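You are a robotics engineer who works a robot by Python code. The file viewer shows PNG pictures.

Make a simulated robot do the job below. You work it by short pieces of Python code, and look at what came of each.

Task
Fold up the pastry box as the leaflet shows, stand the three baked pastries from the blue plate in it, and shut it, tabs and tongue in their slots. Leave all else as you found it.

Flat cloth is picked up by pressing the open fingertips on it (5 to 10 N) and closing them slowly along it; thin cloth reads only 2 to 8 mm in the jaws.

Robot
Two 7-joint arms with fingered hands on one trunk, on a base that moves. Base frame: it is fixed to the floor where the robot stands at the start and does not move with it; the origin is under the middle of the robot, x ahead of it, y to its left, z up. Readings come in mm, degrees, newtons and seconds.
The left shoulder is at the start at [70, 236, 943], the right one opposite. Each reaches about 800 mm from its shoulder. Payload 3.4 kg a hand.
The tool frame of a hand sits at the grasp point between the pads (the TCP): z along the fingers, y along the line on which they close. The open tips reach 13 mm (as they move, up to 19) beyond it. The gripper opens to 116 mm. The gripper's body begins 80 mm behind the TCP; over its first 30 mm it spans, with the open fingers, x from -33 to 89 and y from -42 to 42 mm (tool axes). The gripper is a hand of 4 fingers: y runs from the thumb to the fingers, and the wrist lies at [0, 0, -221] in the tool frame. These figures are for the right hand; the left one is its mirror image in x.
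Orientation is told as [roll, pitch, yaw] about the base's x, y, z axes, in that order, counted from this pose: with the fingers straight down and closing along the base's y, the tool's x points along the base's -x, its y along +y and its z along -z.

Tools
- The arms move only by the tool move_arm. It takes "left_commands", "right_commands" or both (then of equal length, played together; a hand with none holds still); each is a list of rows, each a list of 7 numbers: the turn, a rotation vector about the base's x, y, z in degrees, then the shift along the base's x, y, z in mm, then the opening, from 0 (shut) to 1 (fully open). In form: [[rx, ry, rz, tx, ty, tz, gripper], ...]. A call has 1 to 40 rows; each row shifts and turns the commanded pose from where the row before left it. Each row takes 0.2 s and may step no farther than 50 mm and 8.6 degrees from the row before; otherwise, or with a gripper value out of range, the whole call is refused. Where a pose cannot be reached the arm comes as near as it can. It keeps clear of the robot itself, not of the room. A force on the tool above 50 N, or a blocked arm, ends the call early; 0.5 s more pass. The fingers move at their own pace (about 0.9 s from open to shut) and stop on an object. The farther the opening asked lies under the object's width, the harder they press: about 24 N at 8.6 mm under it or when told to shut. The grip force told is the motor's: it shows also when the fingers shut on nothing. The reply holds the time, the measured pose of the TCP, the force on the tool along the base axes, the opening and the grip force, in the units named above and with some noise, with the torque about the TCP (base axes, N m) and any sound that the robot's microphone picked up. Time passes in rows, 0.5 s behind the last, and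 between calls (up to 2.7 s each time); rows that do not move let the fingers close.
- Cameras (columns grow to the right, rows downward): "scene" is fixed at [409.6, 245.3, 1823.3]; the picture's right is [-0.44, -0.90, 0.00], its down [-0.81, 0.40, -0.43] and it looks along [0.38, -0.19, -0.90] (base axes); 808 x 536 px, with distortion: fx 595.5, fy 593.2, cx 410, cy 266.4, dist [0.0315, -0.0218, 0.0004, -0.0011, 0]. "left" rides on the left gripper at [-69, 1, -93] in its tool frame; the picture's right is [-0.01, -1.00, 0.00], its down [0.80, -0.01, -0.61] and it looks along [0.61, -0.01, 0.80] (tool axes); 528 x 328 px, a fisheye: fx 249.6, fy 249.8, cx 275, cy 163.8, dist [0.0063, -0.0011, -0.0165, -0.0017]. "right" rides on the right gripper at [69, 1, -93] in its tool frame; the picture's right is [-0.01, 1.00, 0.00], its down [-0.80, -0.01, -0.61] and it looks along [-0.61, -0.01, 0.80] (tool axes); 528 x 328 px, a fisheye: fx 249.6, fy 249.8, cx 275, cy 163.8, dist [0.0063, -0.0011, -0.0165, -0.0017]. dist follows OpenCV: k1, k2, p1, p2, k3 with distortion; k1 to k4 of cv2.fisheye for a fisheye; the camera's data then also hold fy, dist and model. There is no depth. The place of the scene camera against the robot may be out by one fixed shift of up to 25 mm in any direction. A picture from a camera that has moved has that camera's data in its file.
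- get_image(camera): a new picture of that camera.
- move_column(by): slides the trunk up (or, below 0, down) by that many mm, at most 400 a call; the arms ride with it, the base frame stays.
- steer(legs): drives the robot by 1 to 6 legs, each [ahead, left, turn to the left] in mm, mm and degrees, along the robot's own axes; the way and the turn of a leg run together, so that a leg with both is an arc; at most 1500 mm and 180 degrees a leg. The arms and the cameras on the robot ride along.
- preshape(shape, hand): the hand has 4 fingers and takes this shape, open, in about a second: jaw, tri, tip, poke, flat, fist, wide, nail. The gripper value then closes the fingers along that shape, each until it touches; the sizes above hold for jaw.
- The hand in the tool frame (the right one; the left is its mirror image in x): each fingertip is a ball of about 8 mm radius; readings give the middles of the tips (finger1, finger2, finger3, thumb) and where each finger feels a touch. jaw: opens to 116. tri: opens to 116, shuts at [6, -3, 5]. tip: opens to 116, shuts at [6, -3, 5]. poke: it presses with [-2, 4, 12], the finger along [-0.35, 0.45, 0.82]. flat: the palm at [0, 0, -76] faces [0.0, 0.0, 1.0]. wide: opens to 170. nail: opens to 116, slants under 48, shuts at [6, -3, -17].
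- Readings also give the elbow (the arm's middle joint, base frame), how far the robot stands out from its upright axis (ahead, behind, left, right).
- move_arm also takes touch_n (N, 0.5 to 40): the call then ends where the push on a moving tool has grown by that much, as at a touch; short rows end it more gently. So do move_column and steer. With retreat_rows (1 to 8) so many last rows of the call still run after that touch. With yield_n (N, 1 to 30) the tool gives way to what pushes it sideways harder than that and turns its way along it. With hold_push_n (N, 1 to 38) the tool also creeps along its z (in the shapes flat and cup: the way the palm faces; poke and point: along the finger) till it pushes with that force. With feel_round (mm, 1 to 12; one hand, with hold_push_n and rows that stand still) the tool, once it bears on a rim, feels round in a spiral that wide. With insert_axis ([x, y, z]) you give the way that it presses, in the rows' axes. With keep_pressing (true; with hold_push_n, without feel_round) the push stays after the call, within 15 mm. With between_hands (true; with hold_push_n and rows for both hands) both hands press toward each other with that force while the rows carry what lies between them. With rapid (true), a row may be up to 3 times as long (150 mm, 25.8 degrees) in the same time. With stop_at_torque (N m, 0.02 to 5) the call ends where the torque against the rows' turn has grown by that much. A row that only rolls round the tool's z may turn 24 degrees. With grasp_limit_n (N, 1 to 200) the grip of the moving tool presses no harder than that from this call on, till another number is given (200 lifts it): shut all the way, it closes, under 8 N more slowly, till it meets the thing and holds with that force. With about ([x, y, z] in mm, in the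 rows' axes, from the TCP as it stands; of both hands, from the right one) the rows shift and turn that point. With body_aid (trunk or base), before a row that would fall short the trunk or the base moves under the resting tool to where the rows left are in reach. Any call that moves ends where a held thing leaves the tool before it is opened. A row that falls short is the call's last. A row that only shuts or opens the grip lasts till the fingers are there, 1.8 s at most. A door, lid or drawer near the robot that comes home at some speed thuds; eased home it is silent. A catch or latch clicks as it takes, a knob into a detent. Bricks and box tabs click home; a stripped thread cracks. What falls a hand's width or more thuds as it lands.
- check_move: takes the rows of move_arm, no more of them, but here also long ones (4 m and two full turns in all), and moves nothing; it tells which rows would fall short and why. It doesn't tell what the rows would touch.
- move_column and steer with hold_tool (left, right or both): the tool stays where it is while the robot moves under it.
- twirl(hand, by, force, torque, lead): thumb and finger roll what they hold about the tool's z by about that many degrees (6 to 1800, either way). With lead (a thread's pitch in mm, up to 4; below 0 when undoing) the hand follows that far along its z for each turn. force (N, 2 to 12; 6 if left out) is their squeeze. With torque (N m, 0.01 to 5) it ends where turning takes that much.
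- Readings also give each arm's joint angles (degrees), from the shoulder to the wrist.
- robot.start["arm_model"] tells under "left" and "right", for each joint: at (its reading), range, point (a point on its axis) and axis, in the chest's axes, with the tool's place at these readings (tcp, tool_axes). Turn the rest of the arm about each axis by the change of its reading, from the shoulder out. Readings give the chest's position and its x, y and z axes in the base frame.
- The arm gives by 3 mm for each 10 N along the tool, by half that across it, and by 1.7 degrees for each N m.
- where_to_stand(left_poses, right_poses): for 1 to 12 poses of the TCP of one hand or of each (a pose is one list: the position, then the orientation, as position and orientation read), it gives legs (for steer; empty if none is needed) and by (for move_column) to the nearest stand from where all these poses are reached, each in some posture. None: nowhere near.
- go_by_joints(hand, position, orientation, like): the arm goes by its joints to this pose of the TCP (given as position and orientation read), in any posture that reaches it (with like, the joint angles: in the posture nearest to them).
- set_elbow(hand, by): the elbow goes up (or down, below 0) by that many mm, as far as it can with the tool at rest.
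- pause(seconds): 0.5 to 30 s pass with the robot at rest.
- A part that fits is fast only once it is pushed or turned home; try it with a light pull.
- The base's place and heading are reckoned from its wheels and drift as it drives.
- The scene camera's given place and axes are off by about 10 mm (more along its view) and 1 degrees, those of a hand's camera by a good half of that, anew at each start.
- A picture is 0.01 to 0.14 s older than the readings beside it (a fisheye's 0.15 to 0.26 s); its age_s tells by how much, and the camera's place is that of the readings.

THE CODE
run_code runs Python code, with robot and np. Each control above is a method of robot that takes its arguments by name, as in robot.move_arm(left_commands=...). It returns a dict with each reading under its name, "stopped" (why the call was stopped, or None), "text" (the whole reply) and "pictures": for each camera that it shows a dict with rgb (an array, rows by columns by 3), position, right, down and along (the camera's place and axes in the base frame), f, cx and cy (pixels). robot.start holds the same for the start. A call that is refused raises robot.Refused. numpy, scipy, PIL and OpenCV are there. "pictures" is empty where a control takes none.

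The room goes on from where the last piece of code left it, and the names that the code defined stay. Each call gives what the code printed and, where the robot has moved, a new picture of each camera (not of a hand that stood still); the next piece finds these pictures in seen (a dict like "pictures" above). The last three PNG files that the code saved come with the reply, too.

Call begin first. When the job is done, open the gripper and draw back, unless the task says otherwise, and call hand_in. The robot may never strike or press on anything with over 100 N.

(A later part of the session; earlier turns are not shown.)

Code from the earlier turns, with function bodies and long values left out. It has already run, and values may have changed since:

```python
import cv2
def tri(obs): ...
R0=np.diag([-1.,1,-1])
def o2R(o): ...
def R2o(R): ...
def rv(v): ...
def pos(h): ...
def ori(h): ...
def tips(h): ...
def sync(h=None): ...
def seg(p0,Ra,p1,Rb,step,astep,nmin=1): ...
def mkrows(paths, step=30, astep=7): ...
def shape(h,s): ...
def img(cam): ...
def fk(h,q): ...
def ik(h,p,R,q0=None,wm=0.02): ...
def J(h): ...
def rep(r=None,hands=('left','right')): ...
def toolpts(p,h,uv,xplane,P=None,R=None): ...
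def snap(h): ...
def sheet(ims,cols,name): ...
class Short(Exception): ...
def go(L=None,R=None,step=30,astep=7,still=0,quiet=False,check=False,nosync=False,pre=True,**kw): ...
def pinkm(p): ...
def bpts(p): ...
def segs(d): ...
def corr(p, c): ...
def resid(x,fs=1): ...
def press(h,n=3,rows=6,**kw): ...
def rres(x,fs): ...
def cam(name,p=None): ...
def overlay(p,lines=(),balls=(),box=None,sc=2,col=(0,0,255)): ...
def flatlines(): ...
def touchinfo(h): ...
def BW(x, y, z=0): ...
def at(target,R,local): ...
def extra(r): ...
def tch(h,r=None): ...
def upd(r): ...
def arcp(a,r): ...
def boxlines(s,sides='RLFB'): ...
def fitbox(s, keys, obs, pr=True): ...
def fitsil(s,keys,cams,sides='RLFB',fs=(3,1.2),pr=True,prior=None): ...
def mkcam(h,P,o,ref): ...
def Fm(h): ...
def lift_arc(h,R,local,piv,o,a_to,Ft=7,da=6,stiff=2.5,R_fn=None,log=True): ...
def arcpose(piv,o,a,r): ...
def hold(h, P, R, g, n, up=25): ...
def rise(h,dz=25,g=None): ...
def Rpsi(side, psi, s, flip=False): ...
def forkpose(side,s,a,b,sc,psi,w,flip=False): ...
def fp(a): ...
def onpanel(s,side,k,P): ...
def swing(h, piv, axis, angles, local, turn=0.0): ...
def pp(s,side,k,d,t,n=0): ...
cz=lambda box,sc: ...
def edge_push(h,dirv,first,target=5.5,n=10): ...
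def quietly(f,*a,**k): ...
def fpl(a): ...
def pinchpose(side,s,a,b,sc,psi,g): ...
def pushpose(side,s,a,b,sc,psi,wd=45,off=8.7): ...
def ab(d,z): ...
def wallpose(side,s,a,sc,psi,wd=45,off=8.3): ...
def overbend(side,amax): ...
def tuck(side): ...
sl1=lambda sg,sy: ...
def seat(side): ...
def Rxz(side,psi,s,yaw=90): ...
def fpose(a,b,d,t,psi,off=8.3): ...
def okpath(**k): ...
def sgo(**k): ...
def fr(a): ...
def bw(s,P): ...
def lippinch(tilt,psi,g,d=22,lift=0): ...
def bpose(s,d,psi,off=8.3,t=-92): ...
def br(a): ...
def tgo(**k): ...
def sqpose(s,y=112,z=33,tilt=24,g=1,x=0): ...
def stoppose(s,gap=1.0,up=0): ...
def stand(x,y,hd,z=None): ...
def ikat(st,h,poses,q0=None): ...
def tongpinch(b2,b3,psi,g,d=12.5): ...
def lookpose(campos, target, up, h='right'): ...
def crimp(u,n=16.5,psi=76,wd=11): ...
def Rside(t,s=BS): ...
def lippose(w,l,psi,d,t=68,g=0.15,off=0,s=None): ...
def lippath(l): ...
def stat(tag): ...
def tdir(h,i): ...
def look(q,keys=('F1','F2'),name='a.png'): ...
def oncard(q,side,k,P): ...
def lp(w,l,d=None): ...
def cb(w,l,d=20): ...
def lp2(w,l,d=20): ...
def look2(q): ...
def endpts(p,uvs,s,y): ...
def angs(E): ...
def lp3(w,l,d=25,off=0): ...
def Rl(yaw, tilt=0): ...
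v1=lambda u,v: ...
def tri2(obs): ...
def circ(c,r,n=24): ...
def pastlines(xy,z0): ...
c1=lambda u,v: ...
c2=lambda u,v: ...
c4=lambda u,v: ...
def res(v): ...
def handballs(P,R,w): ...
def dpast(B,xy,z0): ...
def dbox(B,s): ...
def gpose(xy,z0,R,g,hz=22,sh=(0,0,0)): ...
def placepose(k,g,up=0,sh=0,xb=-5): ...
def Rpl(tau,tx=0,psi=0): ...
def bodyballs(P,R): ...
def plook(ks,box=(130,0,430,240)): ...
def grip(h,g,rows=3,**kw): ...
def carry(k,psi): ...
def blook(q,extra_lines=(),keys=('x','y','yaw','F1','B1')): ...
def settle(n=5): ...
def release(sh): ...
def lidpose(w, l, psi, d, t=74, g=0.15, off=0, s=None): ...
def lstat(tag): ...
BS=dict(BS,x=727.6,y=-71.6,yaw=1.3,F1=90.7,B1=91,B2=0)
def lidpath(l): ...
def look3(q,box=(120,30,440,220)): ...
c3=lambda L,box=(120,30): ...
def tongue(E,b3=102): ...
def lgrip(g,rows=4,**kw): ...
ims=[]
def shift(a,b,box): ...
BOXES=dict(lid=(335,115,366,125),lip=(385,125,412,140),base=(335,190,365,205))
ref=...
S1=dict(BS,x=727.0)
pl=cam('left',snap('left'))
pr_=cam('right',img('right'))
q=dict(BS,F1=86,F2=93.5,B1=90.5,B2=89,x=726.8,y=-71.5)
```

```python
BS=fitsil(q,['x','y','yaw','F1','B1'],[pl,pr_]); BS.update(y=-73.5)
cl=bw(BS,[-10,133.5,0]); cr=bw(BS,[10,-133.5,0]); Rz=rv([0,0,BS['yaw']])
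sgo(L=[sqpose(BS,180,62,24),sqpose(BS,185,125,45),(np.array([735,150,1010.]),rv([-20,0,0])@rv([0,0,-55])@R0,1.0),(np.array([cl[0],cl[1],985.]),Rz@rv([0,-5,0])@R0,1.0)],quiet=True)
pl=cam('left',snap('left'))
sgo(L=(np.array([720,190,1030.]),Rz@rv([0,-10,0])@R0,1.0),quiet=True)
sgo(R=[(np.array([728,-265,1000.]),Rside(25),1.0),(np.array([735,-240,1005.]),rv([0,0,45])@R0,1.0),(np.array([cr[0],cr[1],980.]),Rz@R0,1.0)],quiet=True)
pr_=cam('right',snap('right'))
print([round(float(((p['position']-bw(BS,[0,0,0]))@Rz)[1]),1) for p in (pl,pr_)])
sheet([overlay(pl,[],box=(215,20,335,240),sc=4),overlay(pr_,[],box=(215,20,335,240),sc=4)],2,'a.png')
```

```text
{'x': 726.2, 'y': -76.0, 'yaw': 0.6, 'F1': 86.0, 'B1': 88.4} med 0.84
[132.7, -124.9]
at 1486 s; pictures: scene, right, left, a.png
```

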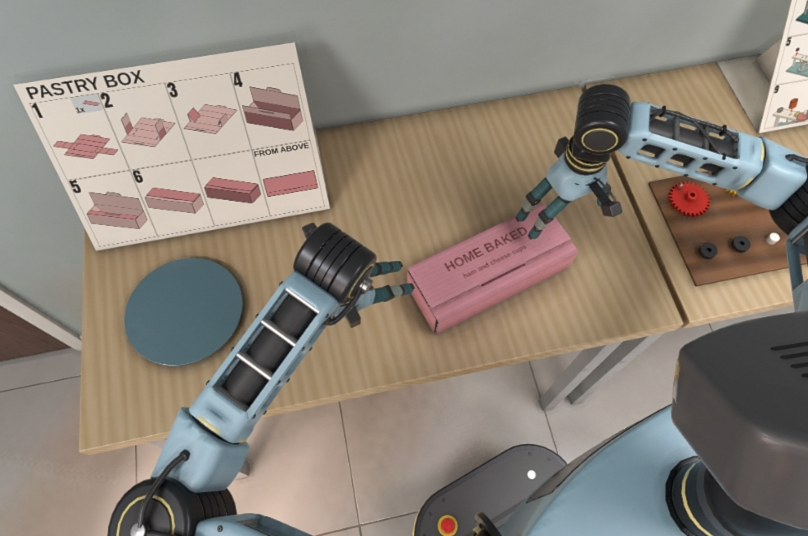

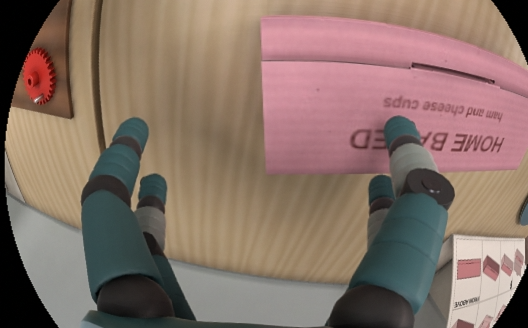

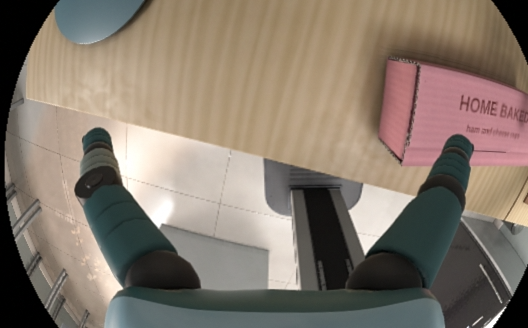

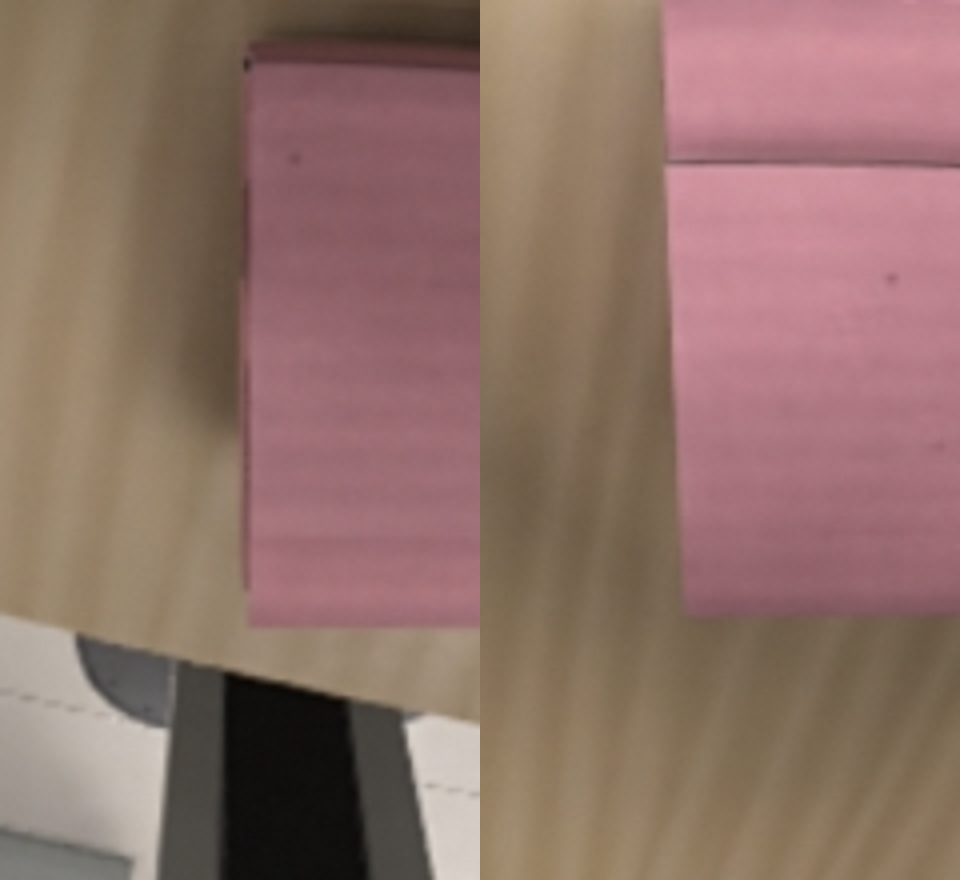

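```python
sgo(R=[(pos('right')+[0,0,50],None,1.0),(np.array([700,-290,1060.]),rv([0,-10,0])@R0,1.0)],quiet=True)
sgo(L=(np.array([700,260,1060.]),rv([0,-10,0])@R0,1.0),quiet=True)
shape('left','jaw')
a=dict(img('scene')); ar=dict(img('right'))
for i in range(2): r=upd(robot.pause(seconds=30)); print(extra(r))
b=dict(img('scene')); br=dict(img('right')); rep(r)
print(shift(a,b,(470,255,540,295)),shift(a,b,(400,255,445,335)),shift(a,b,(535,200,582,270)))
s0=robot.start['pictures']['scene']
sheet([overlay(s0,[],sc=1.1),overlay(b,[],sc=1.1),overlay(b,[],box=(390,190,600,345),sc=3.8),overlay(br,[],sc=1.68)],2,'a.png')
```

```text
left jaw [[-19.0, 68.2, 4.0], [18.9, 69.1, 3.7], [19.1, -67.2, 4.3], [-19.0, -66.6, 5.1]] 115.8
[]
[]
L [698.9, 259.5, 1058.6] [-0.1, -10.1, -0.2] F [0.01, -0.03, 0.0] T [0.01, -0.01, 0.01] w 115.6 gf 0.0
R [700.5, -291.1, 1061.0] [-0.2, -9.9, 0.0] F [0.02, 0.03, 0.04] T [-0.01, -0.04, -0.02] w 114.5 gf 0.1
(0.0, 0.0) (0.0, 0.0) (0.0, 0.0)
at 1550 s; pictures: scene, right, left, a.png
```

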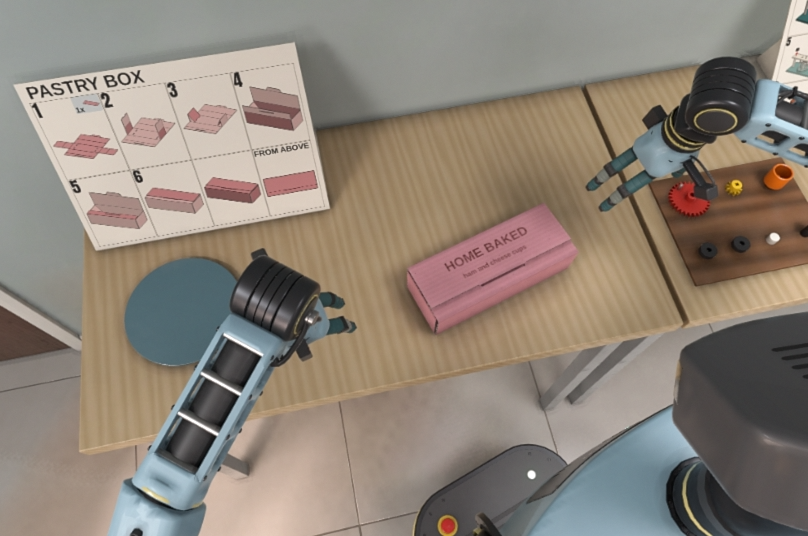

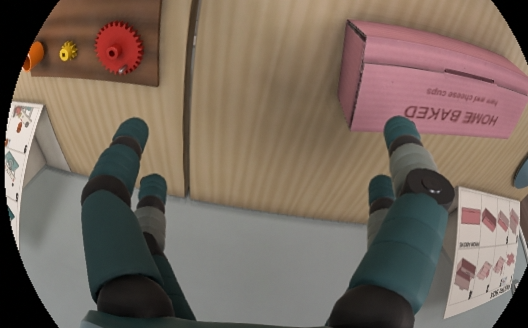

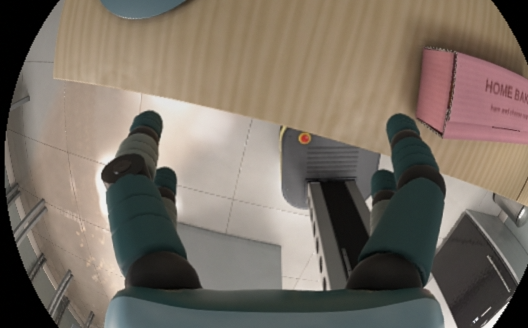

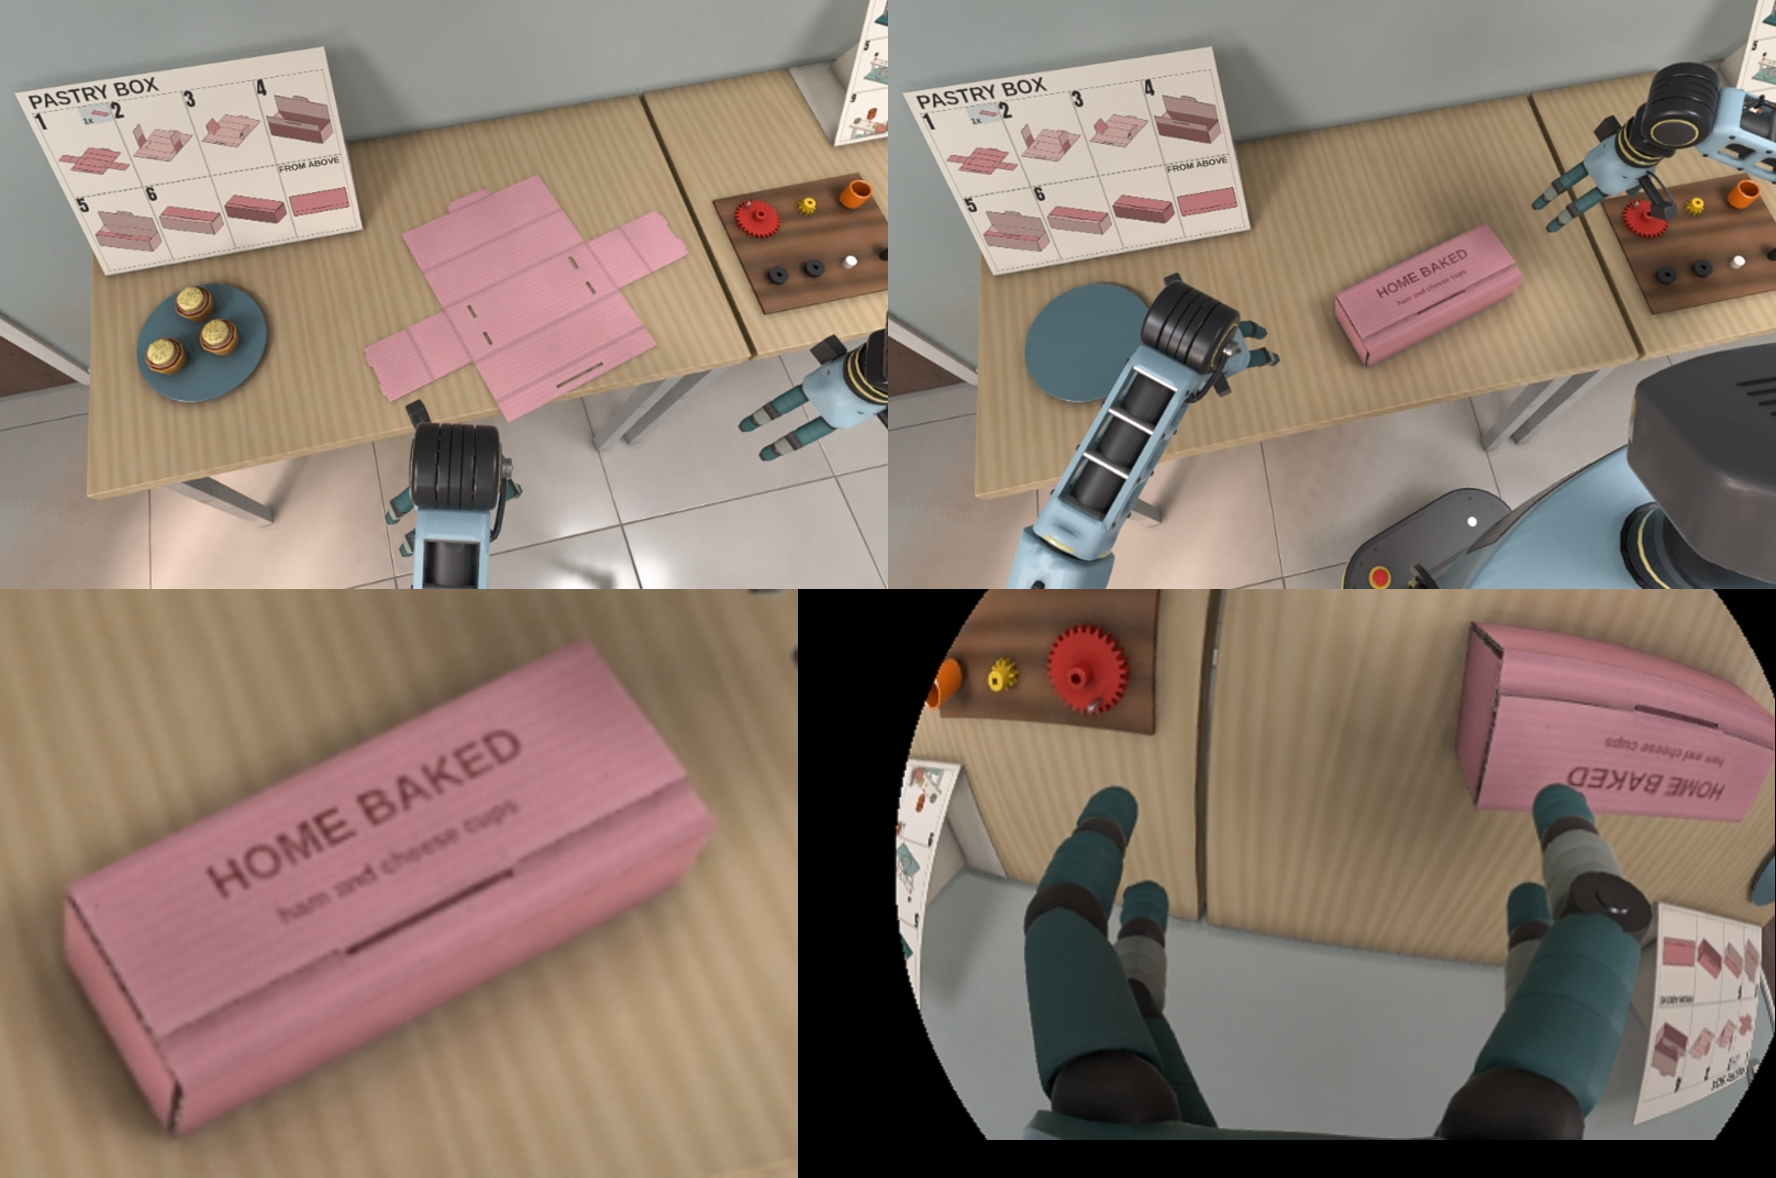

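Request:
hand_in()

```text
Handed in.
```

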